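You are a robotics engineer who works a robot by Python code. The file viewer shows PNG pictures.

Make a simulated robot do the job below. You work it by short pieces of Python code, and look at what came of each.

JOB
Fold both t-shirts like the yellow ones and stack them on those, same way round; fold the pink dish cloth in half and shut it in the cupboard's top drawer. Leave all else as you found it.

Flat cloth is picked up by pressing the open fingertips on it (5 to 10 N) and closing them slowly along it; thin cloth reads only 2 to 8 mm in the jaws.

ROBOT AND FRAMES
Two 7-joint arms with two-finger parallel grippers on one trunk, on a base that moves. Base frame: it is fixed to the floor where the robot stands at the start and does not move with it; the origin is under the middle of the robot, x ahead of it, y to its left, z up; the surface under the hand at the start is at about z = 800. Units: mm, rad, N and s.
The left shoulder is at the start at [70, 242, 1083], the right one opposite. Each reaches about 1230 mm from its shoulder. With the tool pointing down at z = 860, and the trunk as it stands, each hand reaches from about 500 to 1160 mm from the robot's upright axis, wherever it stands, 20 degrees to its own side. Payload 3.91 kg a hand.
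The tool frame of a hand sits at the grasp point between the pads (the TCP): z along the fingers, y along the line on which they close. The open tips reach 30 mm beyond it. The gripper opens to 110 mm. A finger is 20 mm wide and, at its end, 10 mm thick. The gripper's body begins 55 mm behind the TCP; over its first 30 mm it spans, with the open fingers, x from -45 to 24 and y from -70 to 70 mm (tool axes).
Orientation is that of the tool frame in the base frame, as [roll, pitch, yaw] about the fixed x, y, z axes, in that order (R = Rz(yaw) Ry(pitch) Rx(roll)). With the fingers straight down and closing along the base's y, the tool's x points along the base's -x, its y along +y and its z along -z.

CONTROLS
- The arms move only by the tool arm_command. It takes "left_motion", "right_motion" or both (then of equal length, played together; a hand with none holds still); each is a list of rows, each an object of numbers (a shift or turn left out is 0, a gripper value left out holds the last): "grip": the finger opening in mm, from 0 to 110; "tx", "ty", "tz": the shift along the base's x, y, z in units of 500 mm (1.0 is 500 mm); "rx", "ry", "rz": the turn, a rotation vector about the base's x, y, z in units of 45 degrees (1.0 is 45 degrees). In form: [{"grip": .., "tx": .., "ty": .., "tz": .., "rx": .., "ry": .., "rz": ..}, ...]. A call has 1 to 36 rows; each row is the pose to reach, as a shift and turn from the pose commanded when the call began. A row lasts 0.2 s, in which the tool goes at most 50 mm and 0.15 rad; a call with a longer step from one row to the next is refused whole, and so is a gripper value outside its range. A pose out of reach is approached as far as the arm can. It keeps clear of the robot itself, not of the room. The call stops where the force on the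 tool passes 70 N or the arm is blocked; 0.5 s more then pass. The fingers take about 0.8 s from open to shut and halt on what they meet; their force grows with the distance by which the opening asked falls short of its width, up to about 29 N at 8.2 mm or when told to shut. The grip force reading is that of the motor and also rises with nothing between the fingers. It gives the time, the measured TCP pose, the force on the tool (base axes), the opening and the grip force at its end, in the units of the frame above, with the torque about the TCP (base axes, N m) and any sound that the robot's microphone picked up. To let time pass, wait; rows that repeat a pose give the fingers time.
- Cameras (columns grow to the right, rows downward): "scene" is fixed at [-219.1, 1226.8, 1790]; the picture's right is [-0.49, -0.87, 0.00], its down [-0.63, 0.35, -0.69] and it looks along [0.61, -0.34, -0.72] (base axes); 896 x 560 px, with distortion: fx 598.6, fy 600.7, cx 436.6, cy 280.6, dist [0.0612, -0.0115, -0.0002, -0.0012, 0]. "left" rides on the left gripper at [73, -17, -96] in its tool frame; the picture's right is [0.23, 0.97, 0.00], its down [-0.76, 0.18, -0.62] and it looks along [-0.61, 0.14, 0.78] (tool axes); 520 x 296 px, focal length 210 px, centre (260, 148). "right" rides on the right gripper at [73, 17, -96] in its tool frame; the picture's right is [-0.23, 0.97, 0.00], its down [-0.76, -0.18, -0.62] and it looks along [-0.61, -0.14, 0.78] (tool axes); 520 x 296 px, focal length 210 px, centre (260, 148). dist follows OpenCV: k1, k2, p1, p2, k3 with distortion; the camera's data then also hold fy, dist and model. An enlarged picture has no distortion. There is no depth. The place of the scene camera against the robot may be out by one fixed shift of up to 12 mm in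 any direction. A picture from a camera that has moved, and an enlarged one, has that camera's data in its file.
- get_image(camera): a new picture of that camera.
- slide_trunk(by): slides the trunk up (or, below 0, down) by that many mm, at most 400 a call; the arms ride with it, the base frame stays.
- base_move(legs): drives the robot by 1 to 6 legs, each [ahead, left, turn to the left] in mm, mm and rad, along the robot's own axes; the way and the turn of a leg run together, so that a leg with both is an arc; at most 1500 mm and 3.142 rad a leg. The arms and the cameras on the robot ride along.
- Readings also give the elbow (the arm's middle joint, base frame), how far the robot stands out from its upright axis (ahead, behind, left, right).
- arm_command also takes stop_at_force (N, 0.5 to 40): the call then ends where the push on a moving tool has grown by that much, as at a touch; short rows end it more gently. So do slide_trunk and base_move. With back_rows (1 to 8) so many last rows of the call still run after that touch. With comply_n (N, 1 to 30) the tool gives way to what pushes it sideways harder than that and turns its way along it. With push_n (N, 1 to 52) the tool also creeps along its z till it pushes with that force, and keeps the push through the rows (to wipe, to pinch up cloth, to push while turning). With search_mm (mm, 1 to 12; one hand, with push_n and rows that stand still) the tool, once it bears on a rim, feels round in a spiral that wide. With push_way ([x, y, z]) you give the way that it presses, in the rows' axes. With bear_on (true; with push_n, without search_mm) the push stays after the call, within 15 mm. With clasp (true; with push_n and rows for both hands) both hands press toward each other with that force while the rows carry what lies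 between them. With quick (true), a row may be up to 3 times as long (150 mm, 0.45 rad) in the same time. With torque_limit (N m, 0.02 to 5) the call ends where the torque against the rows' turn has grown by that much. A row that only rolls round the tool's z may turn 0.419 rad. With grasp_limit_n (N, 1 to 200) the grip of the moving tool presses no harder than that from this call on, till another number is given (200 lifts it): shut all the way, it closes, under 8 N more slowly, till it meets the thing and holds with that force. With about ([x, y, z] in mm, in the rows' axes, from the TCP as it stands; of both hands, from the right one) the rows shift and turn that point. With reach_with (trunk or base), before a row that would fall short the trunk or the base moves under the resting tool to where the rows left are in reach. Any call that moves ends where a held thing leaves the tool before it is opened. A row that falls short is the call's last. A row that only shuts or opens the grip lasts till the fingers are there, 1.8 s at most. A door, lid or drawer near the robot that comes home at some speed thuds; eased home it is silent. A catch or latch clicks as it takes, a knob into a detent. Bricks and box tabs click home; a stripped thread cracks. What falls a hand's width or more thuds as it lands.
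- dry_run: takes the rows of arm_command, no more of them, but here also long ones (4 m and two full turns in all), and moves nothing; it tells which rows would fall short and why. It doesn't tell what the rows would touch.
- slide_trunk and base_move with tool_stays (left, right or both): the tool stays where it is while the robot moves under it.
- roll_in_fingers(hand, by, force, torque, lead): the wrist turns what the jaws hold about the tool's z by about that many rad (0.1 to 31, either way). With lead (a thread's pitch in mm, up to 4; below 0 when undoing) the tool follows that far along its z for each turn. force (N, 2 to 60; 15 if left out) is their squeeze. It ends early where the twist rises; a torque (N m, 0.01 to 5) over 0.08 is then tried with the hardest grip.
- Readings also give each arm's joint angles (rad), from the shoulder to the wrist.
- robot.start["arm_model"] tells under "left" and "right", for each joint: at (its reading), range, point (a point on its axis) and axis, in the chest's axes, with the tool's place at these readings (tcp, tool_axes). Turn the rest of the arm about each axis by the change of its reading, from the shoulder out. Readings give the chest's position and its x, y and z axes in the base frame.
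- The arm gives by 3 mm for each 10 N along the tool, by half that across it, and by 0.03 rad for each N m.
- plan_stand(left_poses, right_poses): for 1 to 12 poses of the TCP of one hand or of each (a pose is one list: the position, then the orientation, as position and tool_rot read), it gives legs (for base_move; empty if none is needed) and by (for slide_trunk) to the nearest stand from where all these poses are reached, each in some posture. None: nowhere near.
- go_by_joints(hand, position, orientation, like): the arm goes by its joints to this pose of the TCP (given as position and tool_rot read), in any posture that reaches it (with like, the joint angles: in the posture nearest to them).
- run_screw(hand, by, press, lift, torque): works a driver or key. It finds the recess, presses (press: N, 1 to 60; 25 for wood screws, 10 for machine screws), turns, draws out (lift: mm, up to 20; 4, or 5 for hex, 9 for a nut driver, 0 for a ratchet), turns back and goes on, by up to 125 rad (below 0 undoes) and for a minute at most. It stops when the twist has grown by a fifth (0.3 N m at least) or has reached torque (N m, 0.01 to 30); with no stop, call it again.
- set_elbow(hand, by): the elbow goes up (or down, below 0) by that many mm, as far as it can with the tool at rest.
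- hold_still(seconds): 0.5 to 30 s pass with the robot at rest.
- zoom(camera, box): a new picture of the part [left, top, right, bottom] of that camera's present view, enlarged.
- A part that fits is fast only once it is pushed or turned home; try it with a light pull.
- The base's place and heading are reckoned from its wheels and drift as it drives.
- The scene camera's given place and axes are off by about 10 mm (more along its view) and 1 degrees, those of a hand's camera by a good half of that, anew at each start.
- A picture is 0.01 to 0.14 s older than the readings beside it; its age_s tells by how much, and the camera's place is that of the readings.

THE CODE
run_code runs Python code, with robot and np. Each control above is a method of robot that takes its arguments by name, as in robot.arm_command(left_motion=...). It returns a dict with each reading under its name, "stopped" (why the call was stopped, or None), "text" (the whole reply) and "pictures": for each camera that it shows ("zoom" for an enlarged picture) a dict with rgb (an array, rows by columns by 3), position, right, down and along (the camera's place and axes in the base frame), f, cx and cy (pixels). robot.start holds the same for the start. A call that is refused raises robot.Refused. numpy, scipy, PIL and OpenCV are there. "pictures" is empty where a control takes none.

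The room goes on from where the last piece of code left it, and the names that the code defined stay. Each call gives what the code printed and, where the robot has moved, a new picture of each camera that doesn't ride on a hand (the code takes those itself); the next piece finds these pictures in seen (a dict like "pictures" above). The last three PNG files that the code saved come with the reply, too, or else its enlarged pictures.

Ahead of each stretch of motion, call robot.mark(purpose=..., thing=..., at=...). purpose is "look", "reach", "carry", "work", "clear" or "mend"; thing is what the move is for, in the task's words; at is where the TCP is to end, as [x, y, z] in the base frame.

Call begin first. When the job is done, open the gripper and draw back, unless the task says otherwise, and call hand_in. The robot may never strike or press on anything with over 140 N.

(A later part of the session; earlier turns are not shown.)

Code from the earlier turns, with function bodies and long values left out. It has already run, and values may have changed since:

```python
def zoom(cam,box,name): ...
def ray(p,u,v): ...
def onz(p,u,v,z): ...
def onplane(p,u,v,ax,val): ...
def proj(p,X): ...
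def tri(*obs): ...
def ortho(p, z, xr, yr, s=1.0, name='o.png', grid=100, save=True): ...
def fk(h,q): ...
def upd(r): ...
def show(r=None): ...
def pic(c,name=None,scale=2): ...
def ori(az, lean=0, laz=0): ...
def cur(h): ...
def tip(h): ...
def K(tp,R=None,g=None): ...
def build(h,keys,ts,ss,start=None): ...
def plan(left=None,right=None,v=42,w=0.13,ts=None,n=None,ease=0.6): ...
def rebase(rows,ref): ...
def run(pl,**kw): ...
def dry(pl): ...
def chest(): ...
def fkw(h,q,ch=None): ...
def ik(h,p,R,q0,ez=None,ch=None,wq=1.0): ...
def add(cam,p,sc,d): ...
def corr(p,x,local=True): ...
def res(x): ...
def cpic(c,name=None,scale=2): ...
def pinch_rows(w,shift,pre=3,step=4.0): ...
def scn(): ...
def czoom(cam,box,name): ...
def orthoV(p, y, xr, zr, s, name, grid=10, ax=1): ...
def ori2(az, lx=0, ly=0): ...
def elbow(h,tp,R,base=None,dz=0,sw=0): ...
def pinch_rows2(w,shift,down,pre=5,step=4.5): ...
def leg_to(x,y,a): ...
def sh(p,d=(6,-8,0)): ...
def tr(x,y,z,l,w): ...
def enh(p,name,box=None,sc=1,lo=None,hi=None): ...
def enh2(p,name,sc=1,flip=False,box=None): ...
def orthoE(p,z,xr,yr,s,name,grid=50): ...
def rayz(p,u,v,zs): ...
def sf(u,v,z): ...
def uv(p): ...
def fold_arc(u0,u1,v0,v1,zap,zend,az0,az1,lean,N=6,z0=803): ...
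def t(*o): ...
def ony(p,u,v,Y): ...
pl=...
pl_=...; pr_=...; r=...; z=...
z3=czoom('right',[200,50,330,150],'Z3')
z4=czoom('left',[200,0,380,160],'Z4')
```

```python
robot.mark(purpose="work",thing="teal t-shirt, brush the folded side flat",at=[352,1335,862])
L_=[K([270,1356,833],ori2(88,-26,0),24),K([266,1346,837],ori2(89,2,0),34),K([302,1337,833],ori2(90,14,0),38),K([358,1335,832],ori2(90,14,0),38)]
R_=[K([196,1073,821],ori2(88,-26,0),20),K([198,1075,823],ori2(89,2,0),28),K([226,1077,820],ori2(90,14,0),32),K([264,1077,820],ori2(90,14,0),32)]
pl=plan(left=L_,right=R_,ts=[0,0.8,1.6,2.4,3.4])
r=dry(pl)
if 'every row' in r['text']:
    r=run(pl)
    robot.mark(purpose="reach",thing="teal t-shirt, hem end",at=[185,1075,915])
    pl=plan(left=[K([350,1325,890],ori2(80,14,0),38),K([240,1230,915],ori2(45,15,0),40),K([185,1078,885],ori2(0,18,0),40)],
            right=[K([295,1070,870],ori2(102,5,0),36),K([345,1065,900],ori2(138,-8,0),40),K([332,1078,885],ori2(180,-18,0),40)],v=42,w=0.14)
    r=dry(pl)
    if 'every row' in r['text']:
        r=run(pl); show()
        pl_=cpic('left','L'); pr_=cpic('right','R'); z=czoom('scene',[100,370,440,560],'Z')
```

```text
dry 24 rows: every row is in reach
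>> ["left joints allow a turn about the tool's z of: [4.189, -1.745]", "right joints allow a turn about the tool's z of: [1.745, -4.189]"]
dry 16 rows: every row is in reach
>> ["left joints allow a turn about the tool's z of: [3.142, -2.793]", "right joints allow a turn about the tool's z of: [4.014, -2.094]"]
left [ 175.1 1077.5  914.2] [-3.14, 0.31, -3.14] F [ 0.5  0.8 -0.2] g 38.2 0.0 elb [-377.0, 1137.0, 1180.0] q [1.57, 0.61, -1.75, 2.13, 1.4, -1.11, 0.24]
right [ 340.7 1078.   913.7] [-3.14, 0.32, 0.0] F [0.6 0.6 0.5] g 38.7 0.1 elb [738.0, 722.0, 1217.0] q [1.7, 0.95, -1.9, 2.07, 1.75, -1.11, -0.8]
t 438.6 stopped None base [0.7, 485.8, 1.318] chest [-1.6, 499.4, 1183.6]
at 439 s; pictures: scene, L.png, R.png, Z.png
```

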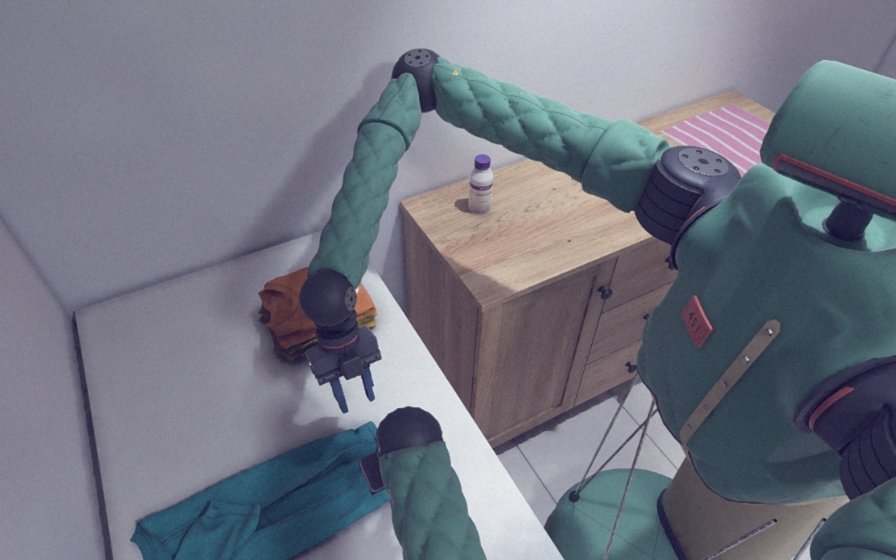

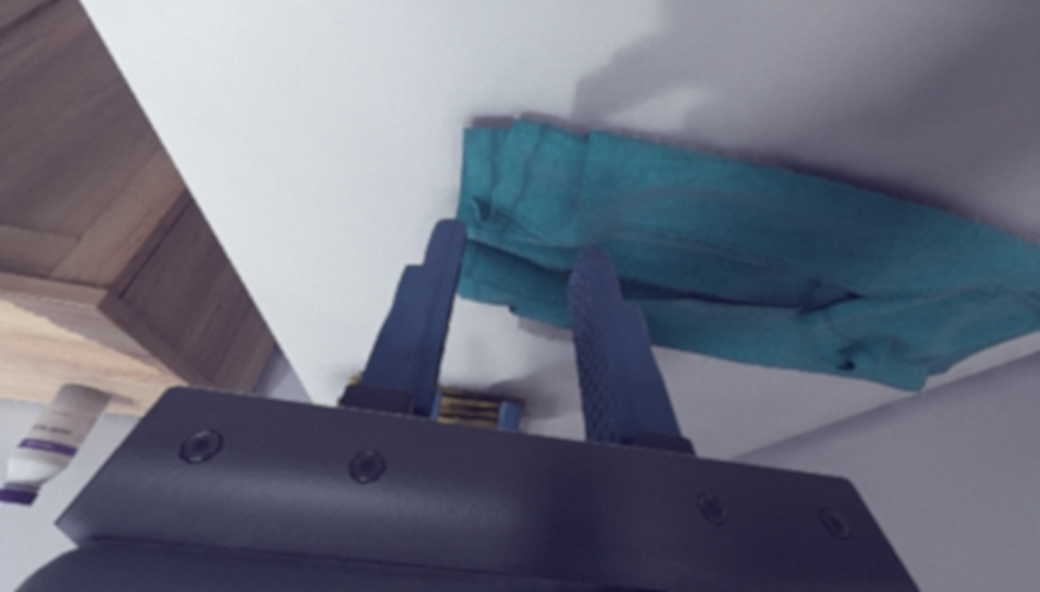

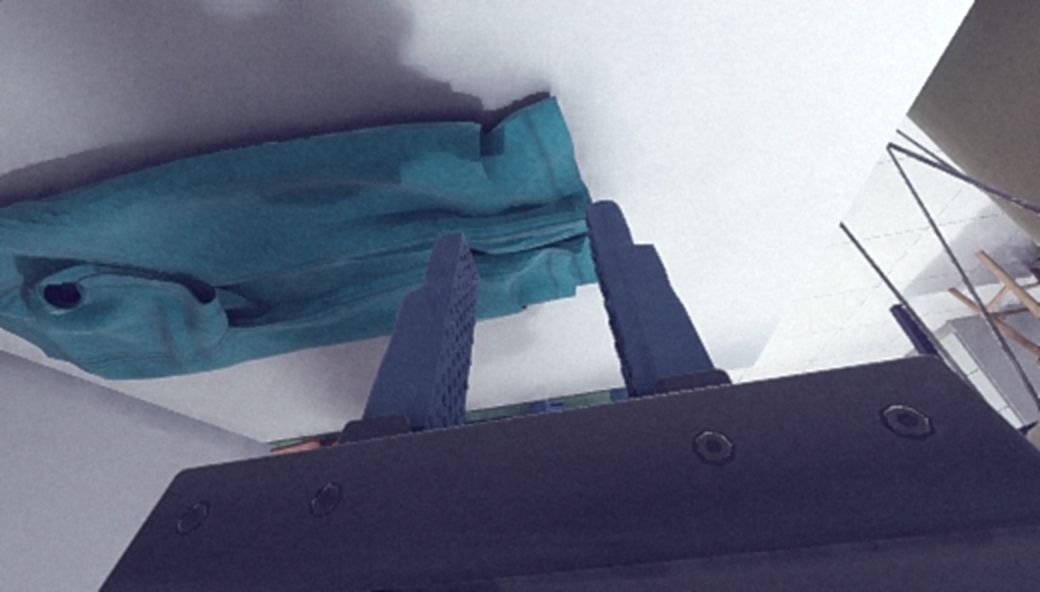

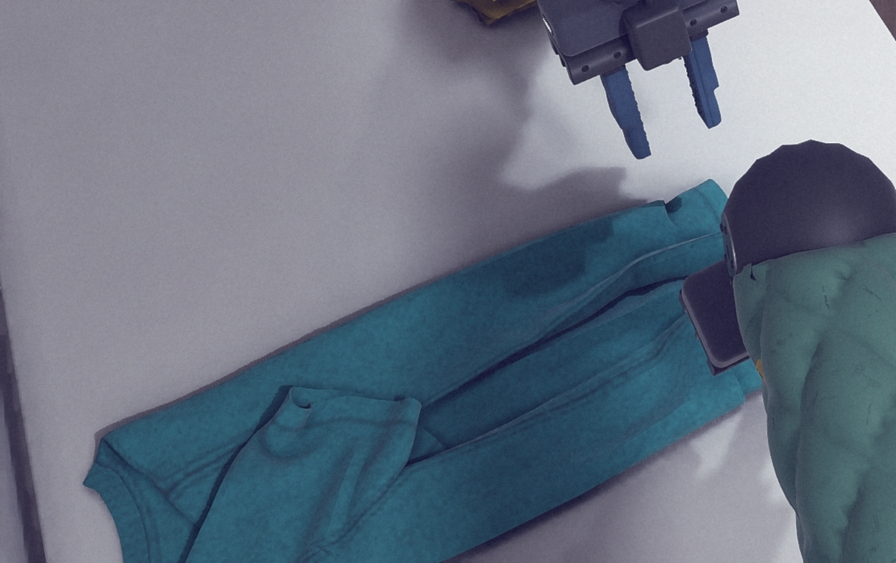

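```python
def t(*o):
    p,e=tri(*o); return p.round(),e
print('right corner',t((pr_,555/2,97/2),(z,711,179)),onz(pr_,555/2,97/2,810).round(),onz(pl_,457/2,295/2,810).round())
print('left corner',t((pl_,465/2,128/2),(pr_,590/2,283/2)),onz(pl_,465/2,128/2,808).round())
print('notch',t((pr_,482/2,125/2),(z,667,201)))
for (u,v) in [(520,118),(590,131),(800,172),(1000,235)]: print('Lside',onz(pl_,u/2,v/2,810).round())
for (u,v) in [(400,124),(250,143),(100,180),(0,207)]: print('Rside',onz(pr_,u/2,v/2,810).round())
print('collar R',onz(z,83,484,806).round(), 'shoulder R',onz(z,105,432,810).round(), onz(pl_,918/2,390/2,810).round())
print('sleeve tip',t((z,290,388),(pr_,42/2,290/2)))
print(onz(pr_,110/2,378/2,812).round())
```

```text
right corner (array([ 333., 1061.,  810.]), [0.5, 0.5]) [ 333. 1060.  810.] [ 340. 1055.  810.]
left corner (array([ 194., 1051.,  814.]), [5.3, 5.3]) [ 199. 1046.  808.]
notch (array([ 330., 1095.,  812.]), [0.6, 0.6])
Lside [ 186. 1070.  810.]
Lside [ 184. 1102.  810.]
Lside [ 178. 1206.  810.]
Lside [ 186. 1334.  810.]
Rside [ 338. 1129.  810.]
Rside [ 347. 1197.  810.]
Rside [ 348. 1275.  810.]
Rside [ 347. 1334.  810.]
collar R [ 321. 1479.  806.] shoulder R [ 345. 1461.  810.] [ 358. 1482.  810.]
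sleeve tip (array([ 308., 1352.,  829.]), [0.4, 0.4])
[ 183. 1466.  812.]
at 439 s; pictures: none, as the robot has not moved
```

```python
robot.mark(purpose="reach",thing="teal t-shirt, hem end",at=[206,1080,834])
pl=plan(left=[K([208,1079,835],ori2(3,17,0),40),K([215,1079,820],ori2(3,16,0),40)],
        right=[K([316,1086,835],ori2(183,-17,0),40),K([311,1087,820],ori2(183,-16,0),40)],v=26)
r=dry(pl)
if 'every row' in r['text']:
    r=run(pl); show()
    pl_=cpic('left','L'); pr_=cpic('right','R')
```

```text
dry 4 rows: every row is in reach
>> ["left joints allow a turn about the tool's z of: [3.316, -2.793]", "right joints allow a turn about the tool's z of: [3.84, -2.094]"]
left [ 207.7 1078.5  848.6] [-3.13, 0.28, -3.09] F [ 0.2  0.6 -0.5] g 41.2 0.0 elb [-331.0, 1146.0, 1143.0] q [1.49, 0.52, -1.79, 2.05, 1.31, -1.1, 0.31]
right [ 319.5 1086.9  848.4] [-3.12, 0.28, 0.05] F [0.3 0.5 0.4] g 38.7 0.1 elb [722.0, 757.0, 1192.0] q [1.62, 0.88, -1.93, 2.04, 1.63, -1.04, -0.78]
t 440.0 stopped None base [0.7, 485.7, 1.318] chest [-1.3, 499.8, 1187.8]
at 440 s; pictures: scene, L.png, R.png
```

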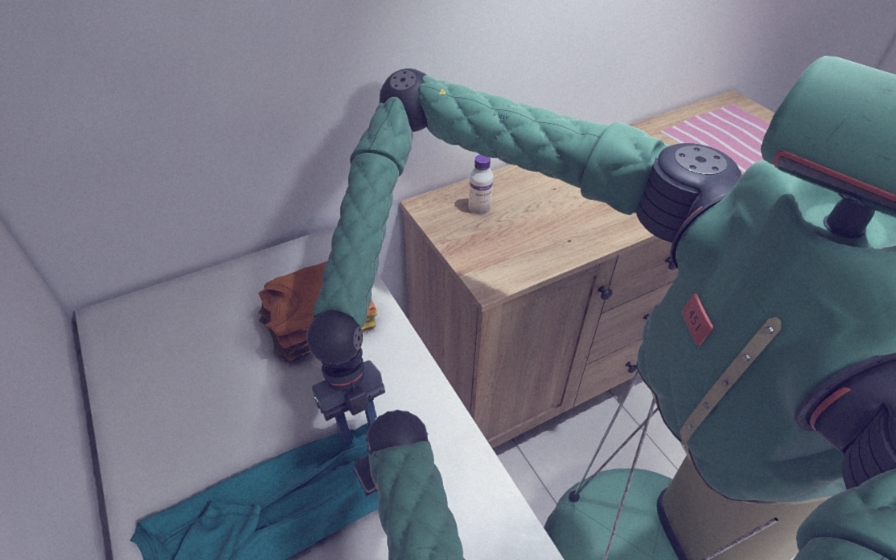

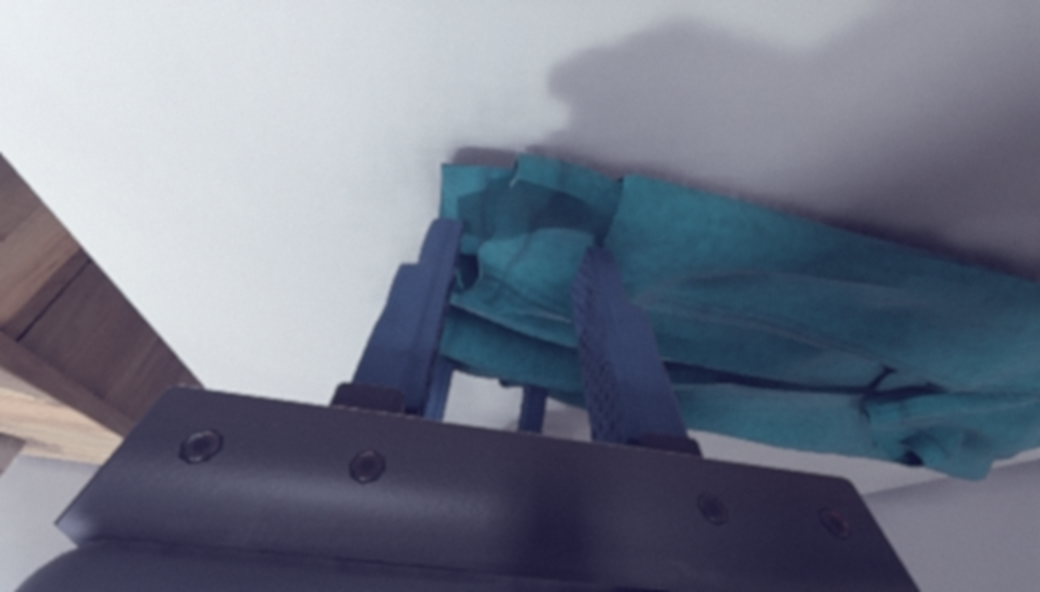

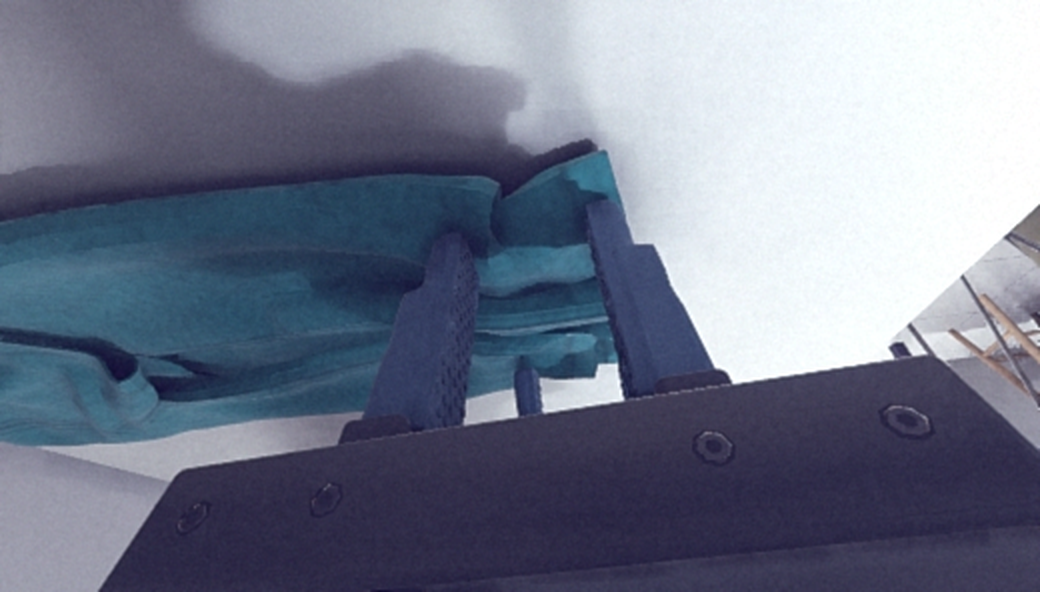

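```python
r=robot.arm_command(left_motion=pinch_rows(40,[0,15],pre=8),right_motion=pinch_rows(40,[0,15],pre=8),push_n=7,push_way=[0,0,-1]); upd(r); show()
tl,tr=tip('left'),tip('right'); print(tl,tr)
gl,gr=r['text'],None
pl_=cpic('left','L'); pr_=cpic('right','R')
```

```text
left [ 207.3 1093.2  836.9] [-3.14, 0.28, -3.09] F [ 0.4 -0.7  6.6] g 3.2 29.2 elb [-333.0, 1145.0, 1134.0] q [1.48, 0.52, -1.79, 2.01, 1.3, -1.09, 0.28]
right [ 319.6 1101.6  835.8] [-3.12, 0.28, 0.06] F [-0.5 -1.   7.9] g 4.3 29.0 elb [716.1, 767.0, 1183.0] q [1.59, 0.86, -1.92, 1.99, 1.63, -1.04, -0.81]
t 444.3 stopped None base [0.7, 485.7, 1.318] chest [-2.0, 498.5, 1187.9]
[ 215.5 1093.4  808. ] [ 311.2 1101.7  807. ]
at 445 s; pictures: scene, L.png, R.png
```

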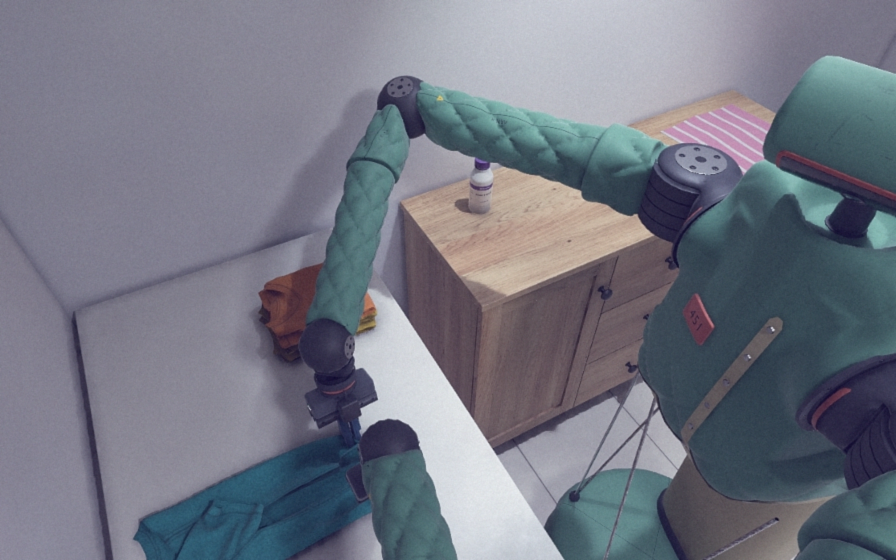

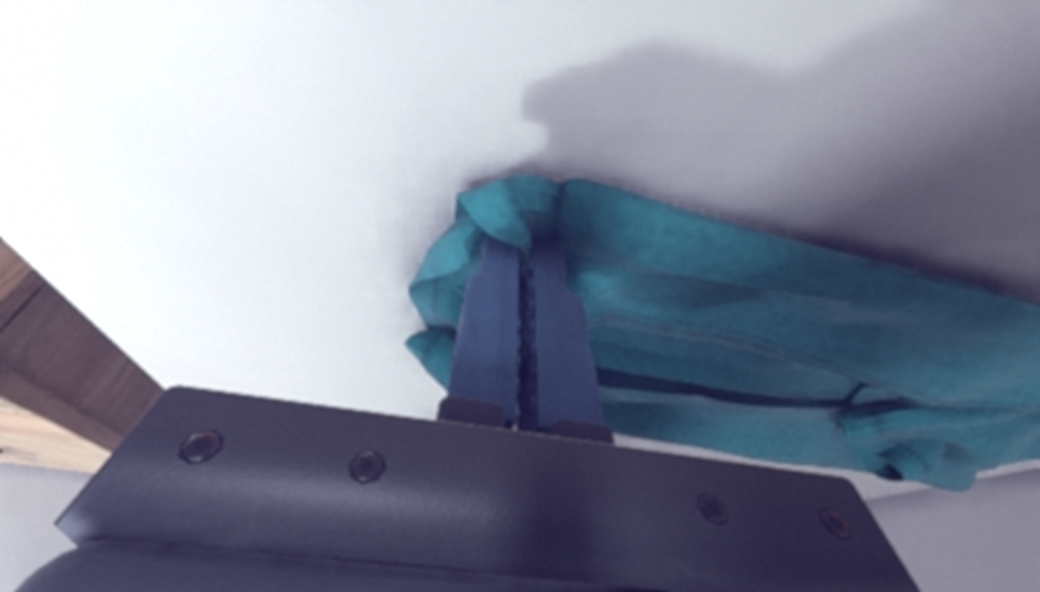

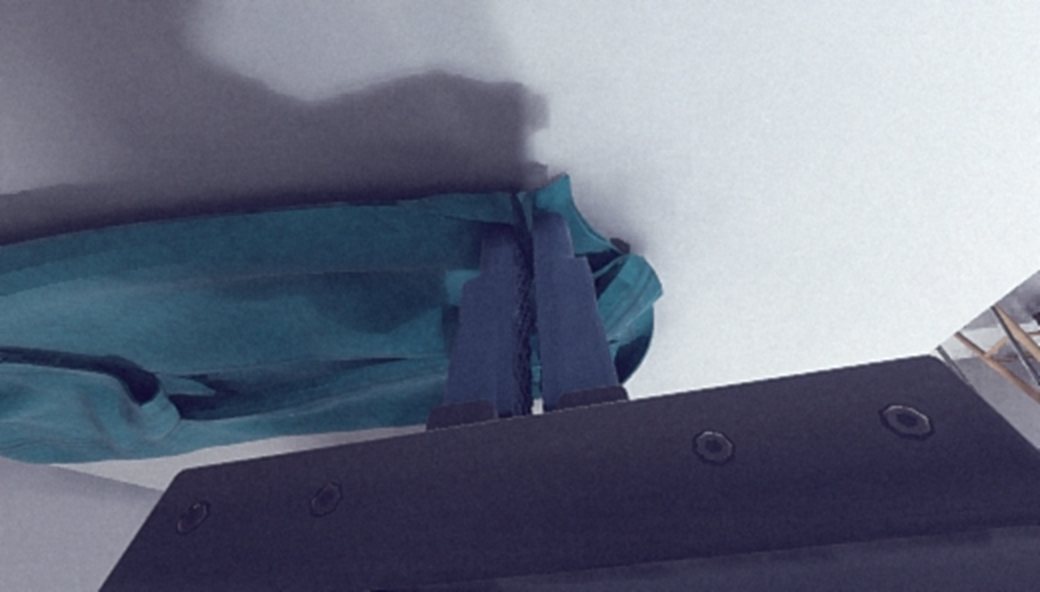

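```python
robot.mark(purpose="work",thing="teal t-shirt, cross fold",at=[203,1003,868])
pl=plan(left=[K([213,1070,824],ori2(2,16,0)),K([212,998,838],ori2(0,16,0))],
        right=[K([314,1077,824],ori2(182,-16,0)),K([316,1003,838],ori2(180,-16,0))],v=18)
r=dry(pl)
if 'every row' in r['text']:
    r=run(pl); show()
    pl_=cpic('left','L'); pr_=cpic('right','R'); z=czoom('scene',[150,370,490,560],'Z')
```

```text
dry 8 rows: every row is in reach
>> ["left joints allow a turn about the tool's z of: [3.491, -2.967]", "right joints allow a turn about the tool's z of: [3.665, -2.269]"]
left [203.2 999.2 864.2] [-3.14, 0.28, 3.14] F [ 0.4  0.6 -0.7] g 3.2 29.2 elb [-321.0, 1148.0, 1141.0] q [1.49, 0.5, -1.78, 2.19, 1.25, -1.14, 0.43]
right [ 324.4 1003.8  865. ] [3.14, 0.28, 0.0] F [0.5 0.6 0.4] g 4.2 28.7 elb [750.0, 697.0, 1193.0] q [1.63, 1.0, -1.94, 2.22, 1.58, -1.07, -0.66]
t 446.9 stopped None base [0.7, 485.8, 1.318] chest [-1.2, 499.0, 1185.6]
at 447 s; pictures: scene, L.png, R.png, Z.png
```

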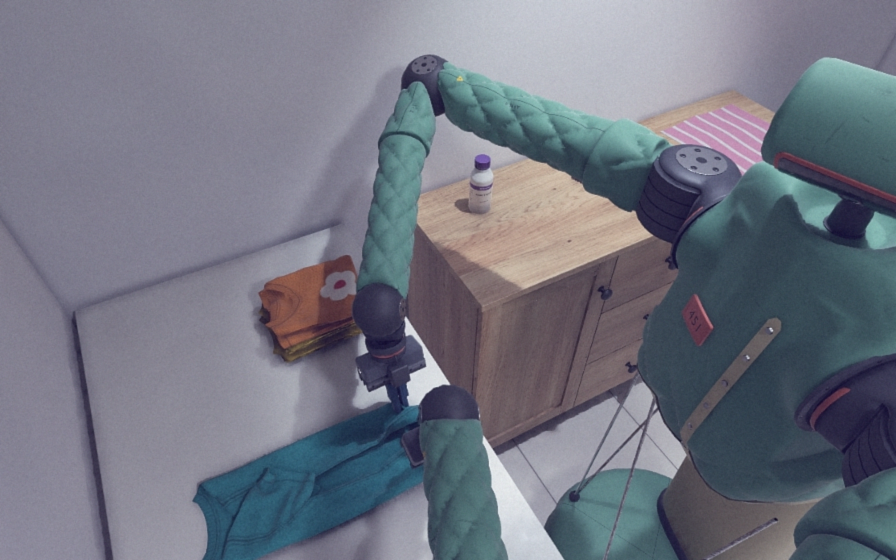

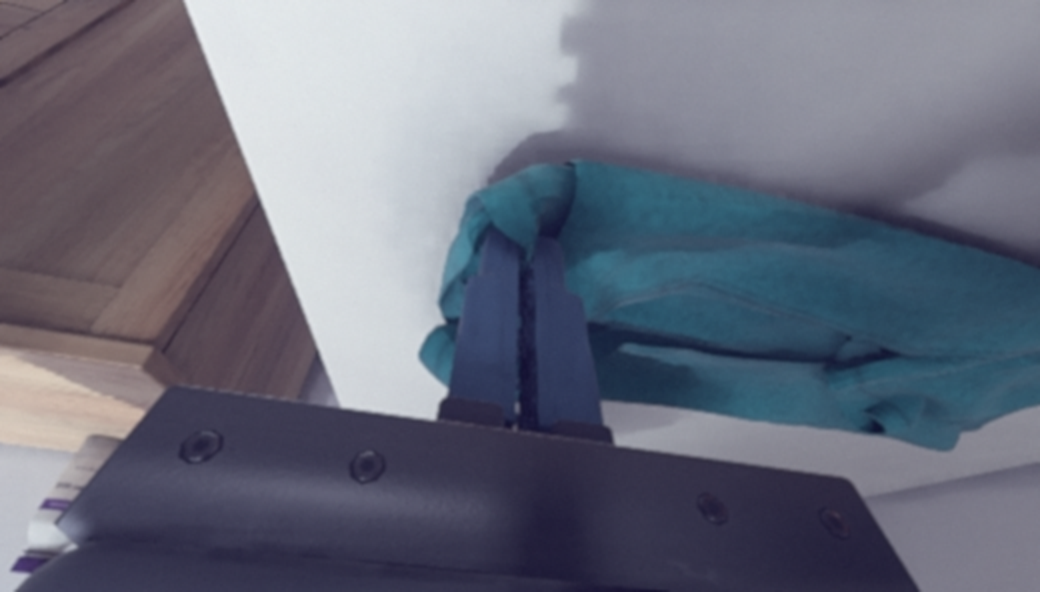

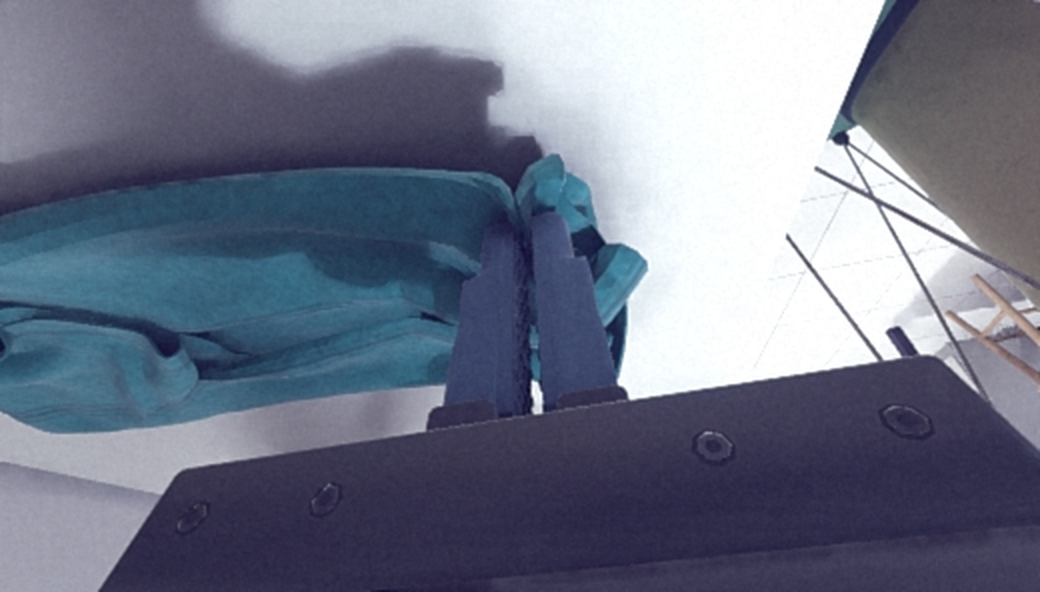

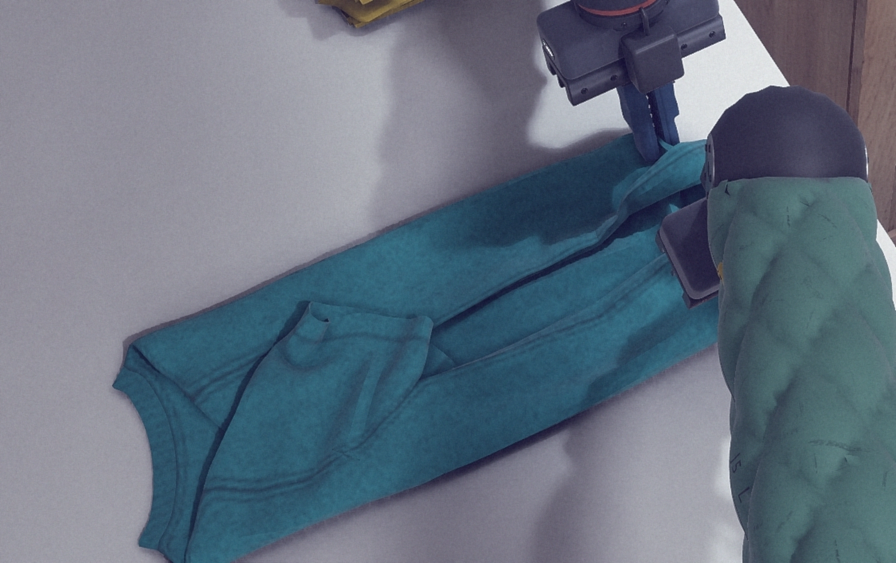

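```python
for nm,(u,v) in dict(colR=(113,386),shR=(132,343),colL=(139,545),shL=(187,562),sideL=(430,483),sideR=(400,225)).items():
    print(nm,onz(z,u,v,808).round())
ysh=onz(z,132,343,810)[1]+2
yend=ysh-50; y0=1000
print(ysh,yend)
def harc(x0,x1,az,lx):
    ks=[]
    for i in range(1,7):
        s=i/6; a=np.pi*s
        y=(y0+yend)/2-(yend-y0)/2*np.cos(a)
        zz=838+(838-838)*s+ 112*np.sin(a)
        ks.append(K([x0+(x1-x0)*s,y,zz],ori2(az,lx,-22*s)))
    return ks
robot.mark(purpose="work",thing="teal t-shirt, cross fold",at=[203,float(round(yend+10)),866])
pl=plan(left=harc(212,211,0,16),right=harc(316,319,180,-16),v=28)
r=dry(pl)
if 'every row' in r['text']:
    r=run(pl); show()
    pl_=cpic('left','L'); pr_=cpic('right','R'); z=czoom('scene',[150,370,490,560],'Z')
```

```text
colR [ 337. 1380.  808.]
shR [ 360. 1363.  808.]
colL [ 231. 1389.  808.]
shL [ 208. 1366.  808.]
sideL [ 185. 1225.  808.]
sideR [ 360. 1182.  808.]
1364.8862248252362 1314.8862248252362
dry 21 rows: every row is in reach
>> ["left joints allow a turn about the tool's z of: [2.443, -3.84]", "right joints allow a turn about the tool's z of: [4.363, -1.92]"]
left [ 202.9 1325.8  864. ] [-2.75, 0.26, -3.04] F [0.6 0.4 0. ] g 3.1 28.6 elb [-291.0, 1150.0, 1111.0] q [1.42, 0.44, -1.6, 1.34, 1.92, -1.35, -0.44]
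right [ 326.4 1325.3  864.2] [2.75, 0.25, -0.1] F [0.4 0.5 0.3] g 4.0 29.1 elb [565.0, 935.0, 1172.0] q [1.56, 0.44, -1.85, 1.19, 2.08, -1.51, -1.1]
t 452.2 stopped None base [0.7, 485.8, 1.318] chest [-2.1, 503.3, 1186.1]
at 452 s; pictures: scene, L.png, R.png, Z.png
```

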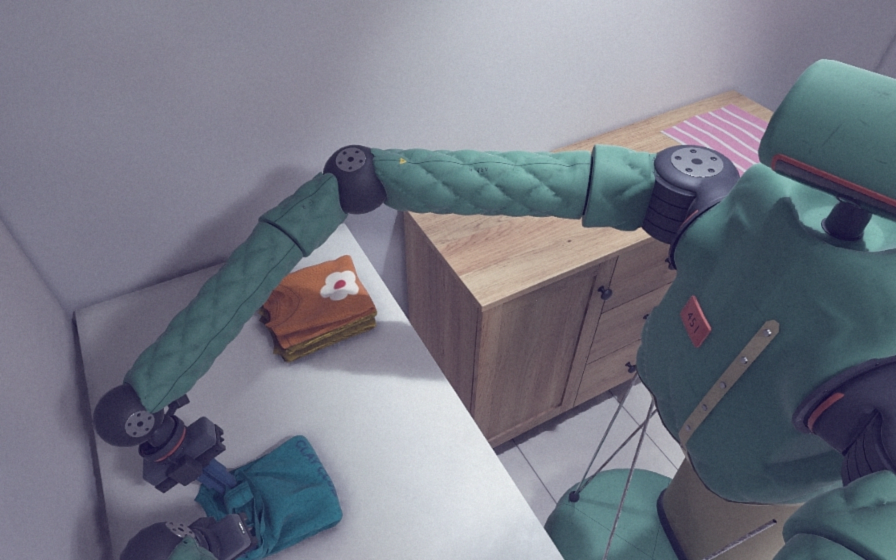

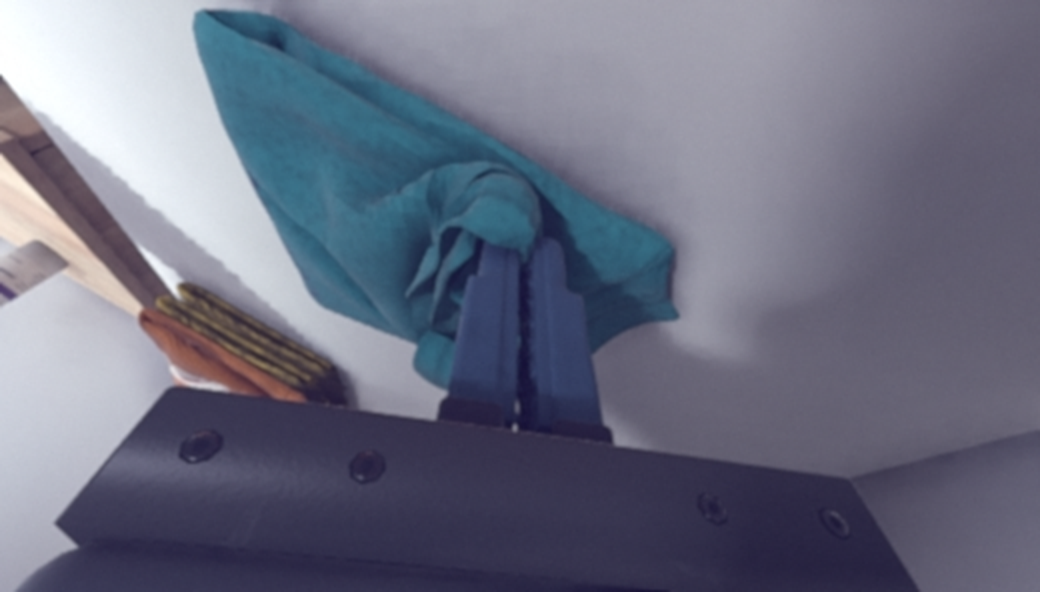

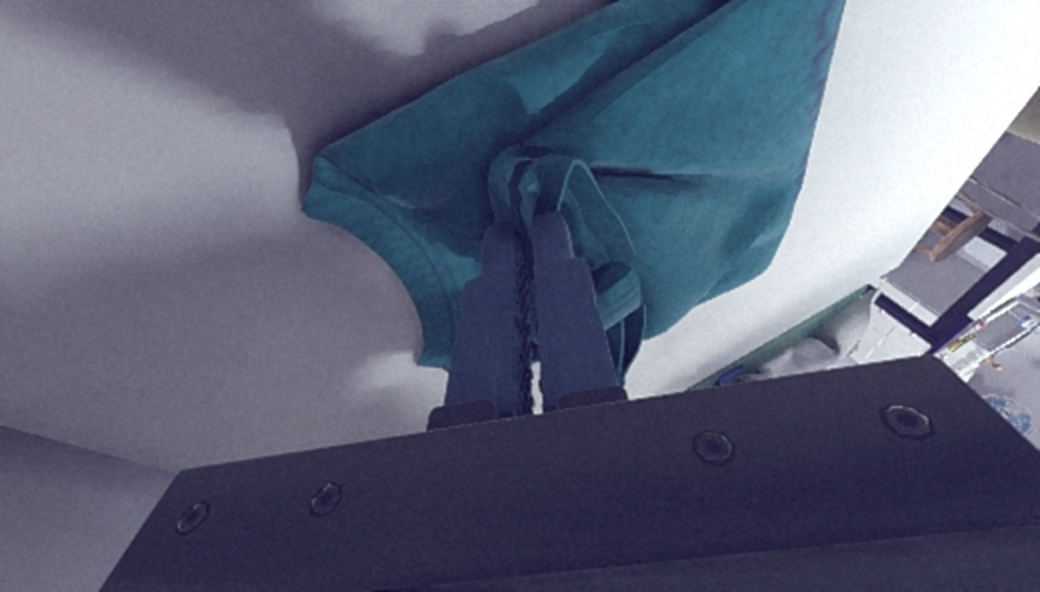

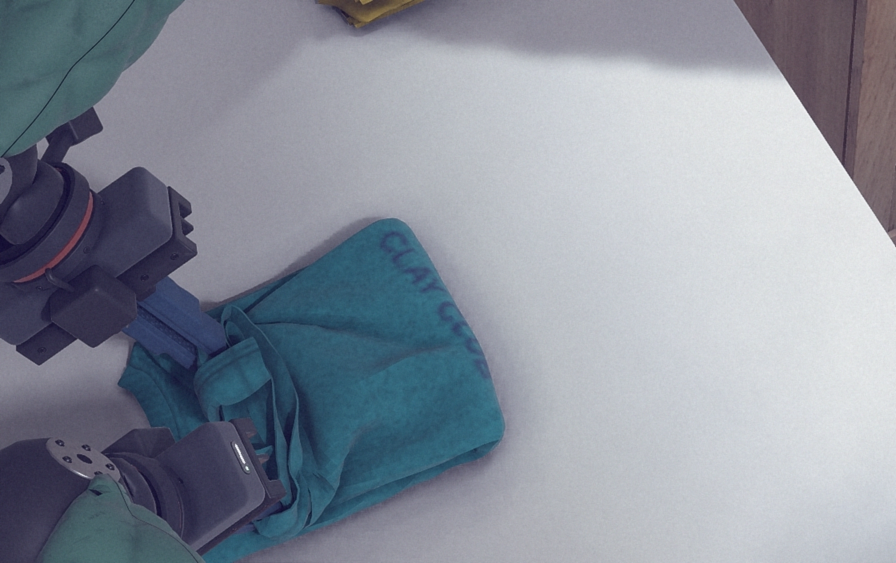

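```python
print('nose R',t((z,392,218),(pl_,322/2,305/2)), onz(z,392,218,815).round())
print('nose L',t((z,503,440),(pl_,200/2,14/2)),t((z,503,440),(pr_,768/2,268/2)))
print('hem free R',t((z,229,306),(pr_,578/2,160/2)))
print('roll corner',t((z,256,337),(pr_,628/2,265/2)), t((z,270,378),(pr_,640/2,305/2)))
print('crease',t((z,262,322),(pr_,592/2,170/2)))
print('shL',onz(pl_,672/2,248/2,810).round(),'colL',onz(pl_,678/2,317/2,806).round(),'shR',onz(pr_,316/2,155/2,810).round(),'colR',onz(pr_,302/2,209/2,806).round())
z1=czoom('scene',[205,465,305,560],'Z1'); enh2(z1,'Z1e')
z3=czoom('right',[220,50,350,180],'Z3'); enh2(z3,'Z3e',2)
z4=czoom('left',[170,60,300,190],'Z4'); enh2(z4,'Z4e',2)
enh2(z1,'Z1e');enh2(z3,'Z3e',2)
```

```text
nose R (array([ 358., 1190.,  828.]), [4.5, 4.5]) [ 363. 1186.  815.]
nose L (array([ 183., 1179.,  830.]), [4.5, 4.5]) (array([ 183., 1173.,  827.]), [4.8, 4.8])
hem free R (array([ 339., 1297.,  838.]), [2.8, 2.8])
roll corner (array([ 300., 1288.,  853.]), [0.8, 0.8]) (array([ 271., 1286.,  854.]), [3.2, 3.2])
crease (array([ 324., 1284.,  827.]), [0.2, 0.2])
shL [ 205. 1362.  810.] colL [ 240. 1383.  806.] shR [ 361. 1362.  810.] colR [ 345. 1376.  806.]
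at 452 s; pictures: Z4e.png, Z1e.png, Z3e.png
```

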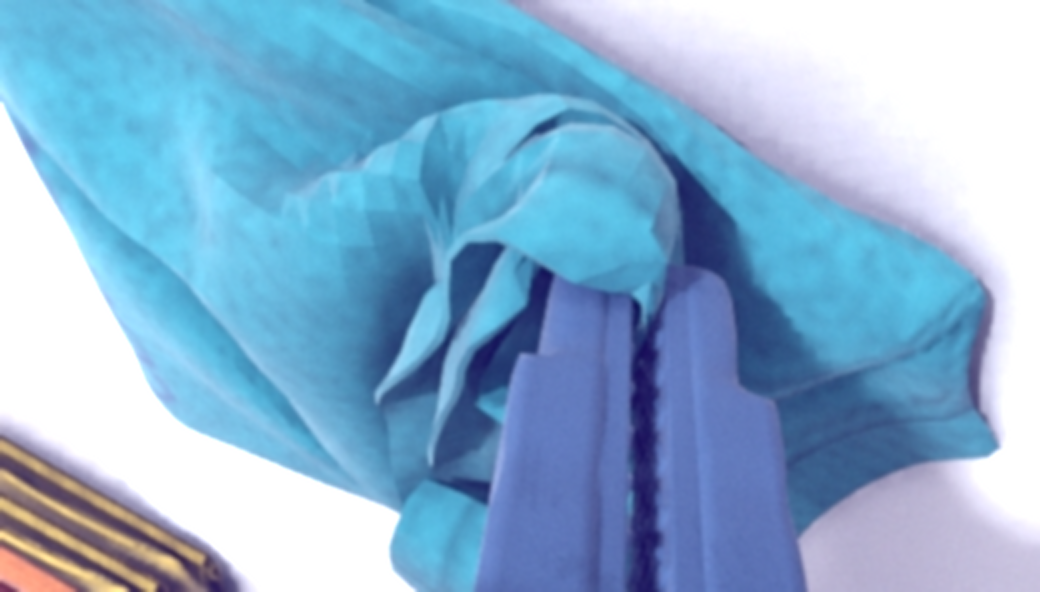

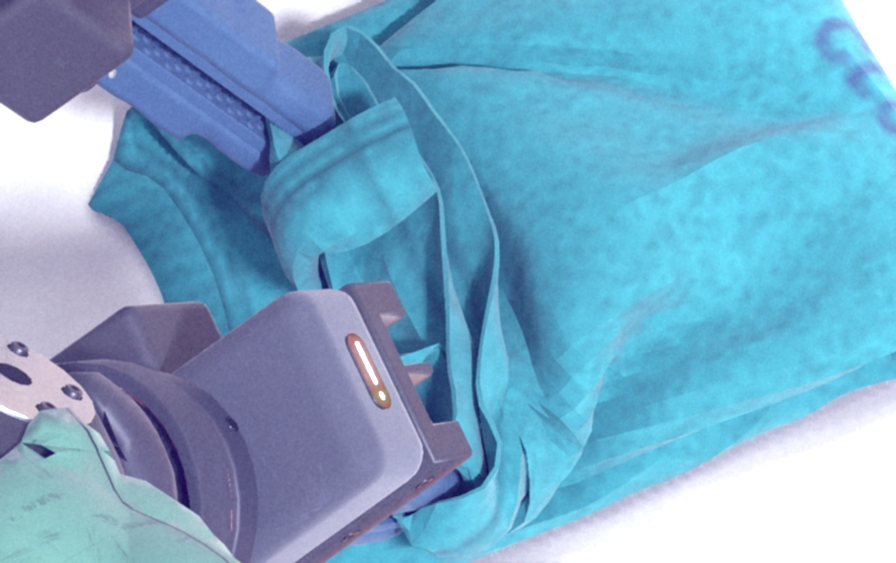

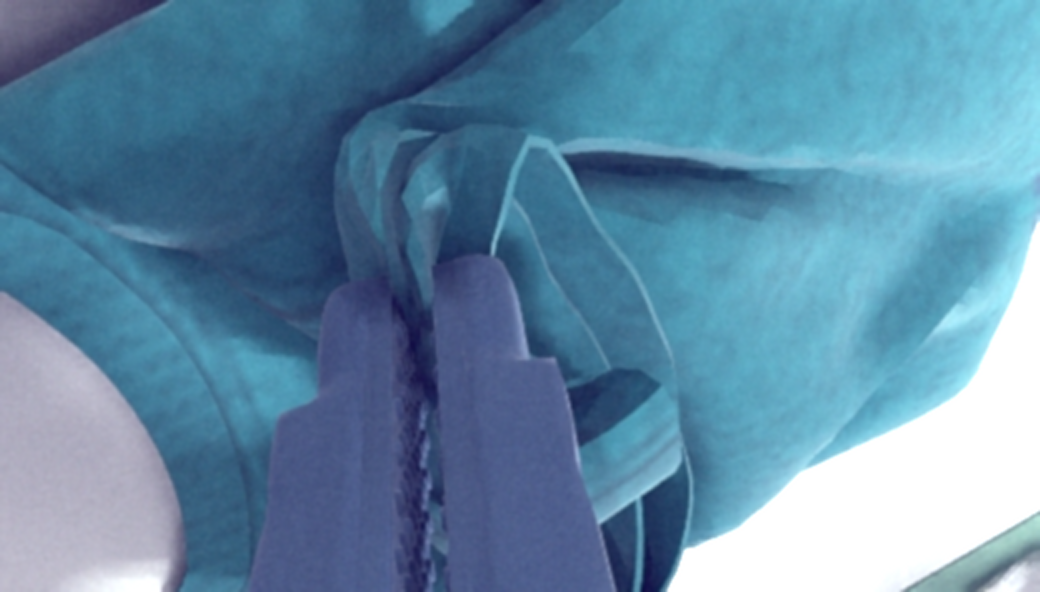

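```python
robot.mark(purpose="work",thing="teal t-shirt, brush the hem flat",at=[232,1403,864])
L_=[K([226,1313,838],ori2(0,16,-22)),K([226,1313,840],ori2(0,16,-20),22),K([230,1306,870],ori2(0,16,-6),44),K([237,1288,866],ori2(0,16,8),56),K([239,1286,838],ori2(0,16,10),56),K([240,1340,837],ori2(0,16,10),56),K([241,1408,834],ori2(0,16,10),56)]
R_=[K([334,1313,838],ori2(180,-16,-22)),K([334,1313,840],ori2(180,-16,-20),22),K([332,1306,870],ori2(180,-16,-6),44),K([326,1288,866],ori2(180,-16,8),56),K([324,1286,838],ori2(180,-16,10),56),K([325,1340,837],ori2(180,-16,10),56),K([326,1408,834],ori2(180,-16,10),56)]
pl=plan(left=L_,right=R_,ts=[0,0.6,1.2,1.9,2.5,3.1,4.1,5.3])
r=dry(pl)
if 'every row' in r['text']:
    r=run(pl)
    robot.mark(purpose="reach",thing="teal t-shirt packet",at=[200,1300,945])
    pl=plan(left=[K([225,1400,885],ori2(0,16,8),70),K([200,1300,915],ori2(0,14,3),105)],
            right=[K([350,1400,885],ori2(180,-16,8),56),K([470,1320,935],ori2(180,-22,3),56)],v=40)
    r=dry(pl)
    if 'every row' in r['text']:
        r=run(pl); show()
        pl_=cpic('left','L'); pr_=cpic('right','R'); z=czoom('scene',[150,370,490,560],'Z')
```

```text
dry 26 rows: every row is in reach
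>> ["left joints allow a turn about the tool's z of: [2.618, -3.316]", "right joints allow a turn about the tool's z of: [4.538, -1.745]"]
dry 7 rows: every row is in reach
>> ["left joints allow a turn about the tool's z of: [2.793, -3.142]", "right joints allow a turn about the tool's z of: [4.538, -1.745]"]
left [ 192.9 1298.5  944. ] [3.08, 0.24, 3.13] F [0.3 0.7 0.1] g 105.2 0.0 elb [-338.0, 1147.0, 1193.0] q [1.59, 0.53, -1.69, 1.66, 1.56, -1.21, -0.19]
right [ 480.7 1318.8  962.9] [-3.08, 0.38, 0.02] F [0.1 0.8 0.3] g 55.6 0.0 elb [682.0, 819.0, 1206.0] q [1.63, 0.75, -1.74, 1.36, 1.99, -1.28, -1.3]
t 459.7 stopped None base [0.6, 485.8, 1.318] chest [-0.6, 501.5, 1185.7]
at 460 s; pictures: scene, L.png, R.png, Z.png
```

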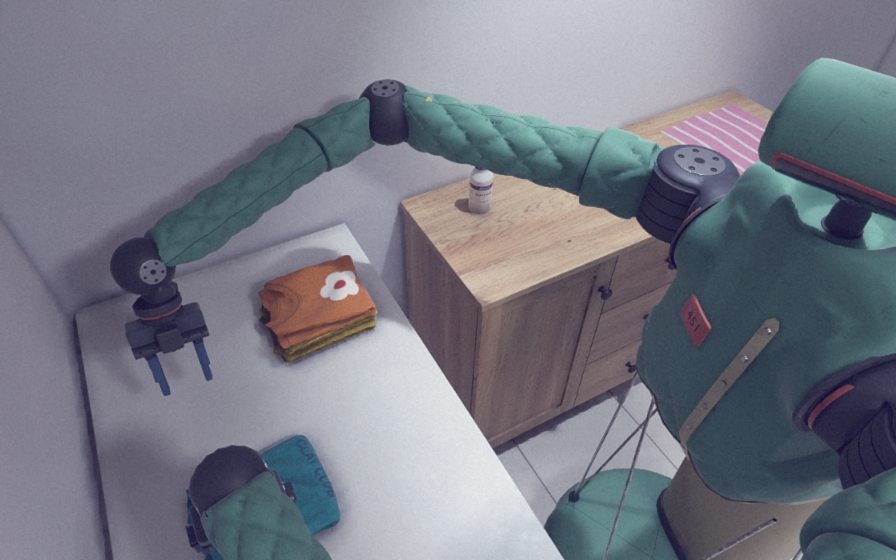

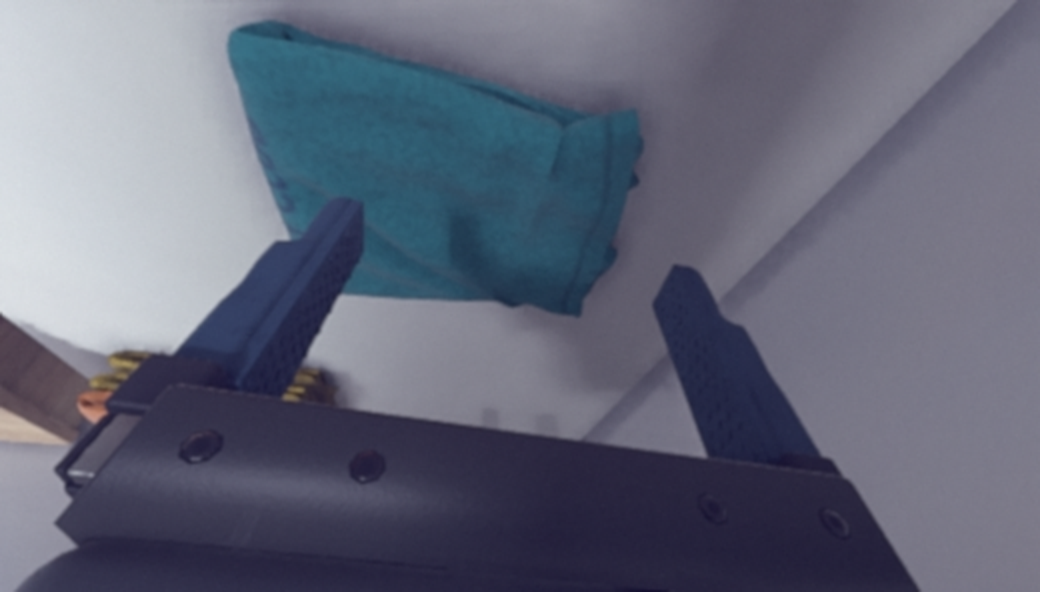

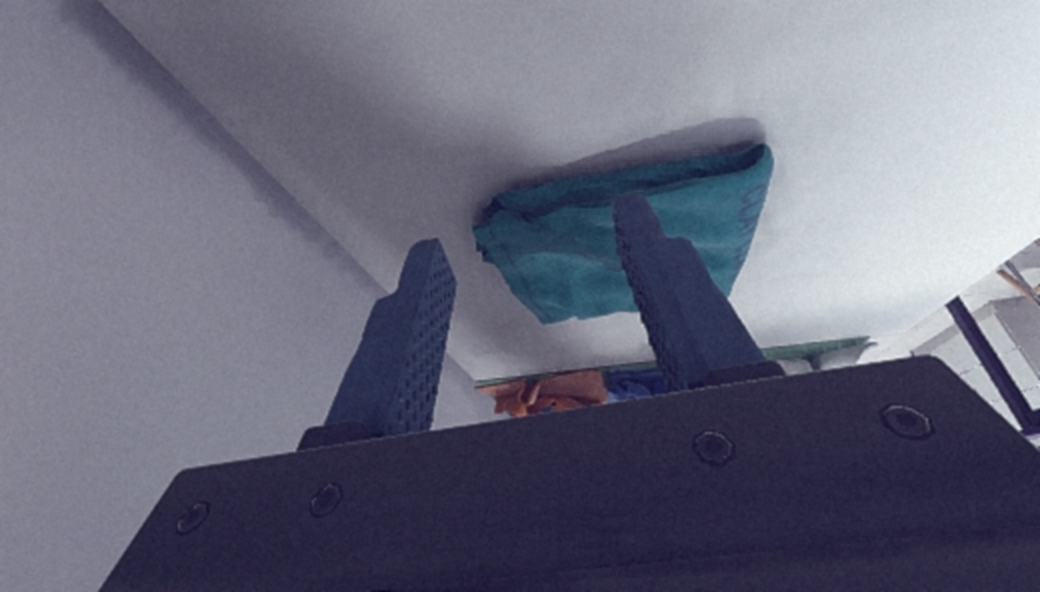

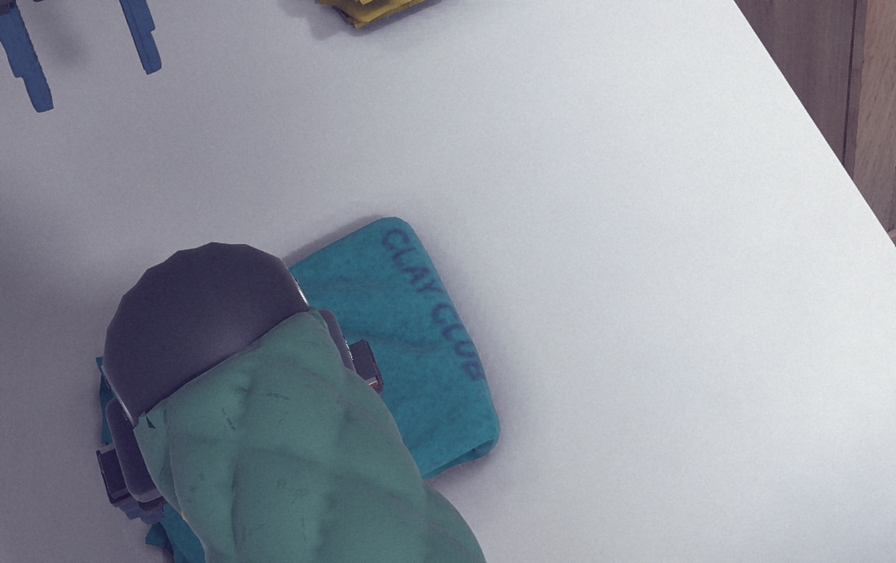

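```python
print('hemL',t((pl_,637/2,110/2),(pr_,543/2,323/2)))
print('hemR',t((pl_,581/2,316/2),(pr_,474/2,227/2)))
print('noseL',t((pl_,230/2,38/2),(z,499,438)))
print('noseR',t((pr_,768/2,147/2),(z,398,218)))
print('colR',onz(z,100,400,806).round(),'colL',onz(z,146,541,806).round())
a=ortho(pl_,822,(130,430),(1130,1430),2.6,'oL.png',50)
```

```text
hemL (array([ 186., 1354.,  828.]), [2.7, 2.7])
hemR (array([ 354., 1380.,  828.]), [0.8, 0.8])
noseL (array([ 182., 1180.,  840.]), [4.7, 4.7])
noseR (array([ 364., 1181.,  812.]), [1.3, 1.3])
colR [ 333. 1390.  806.] colL [ 233. 1385.  806.]
at 460 s; pictures: oL.png
```

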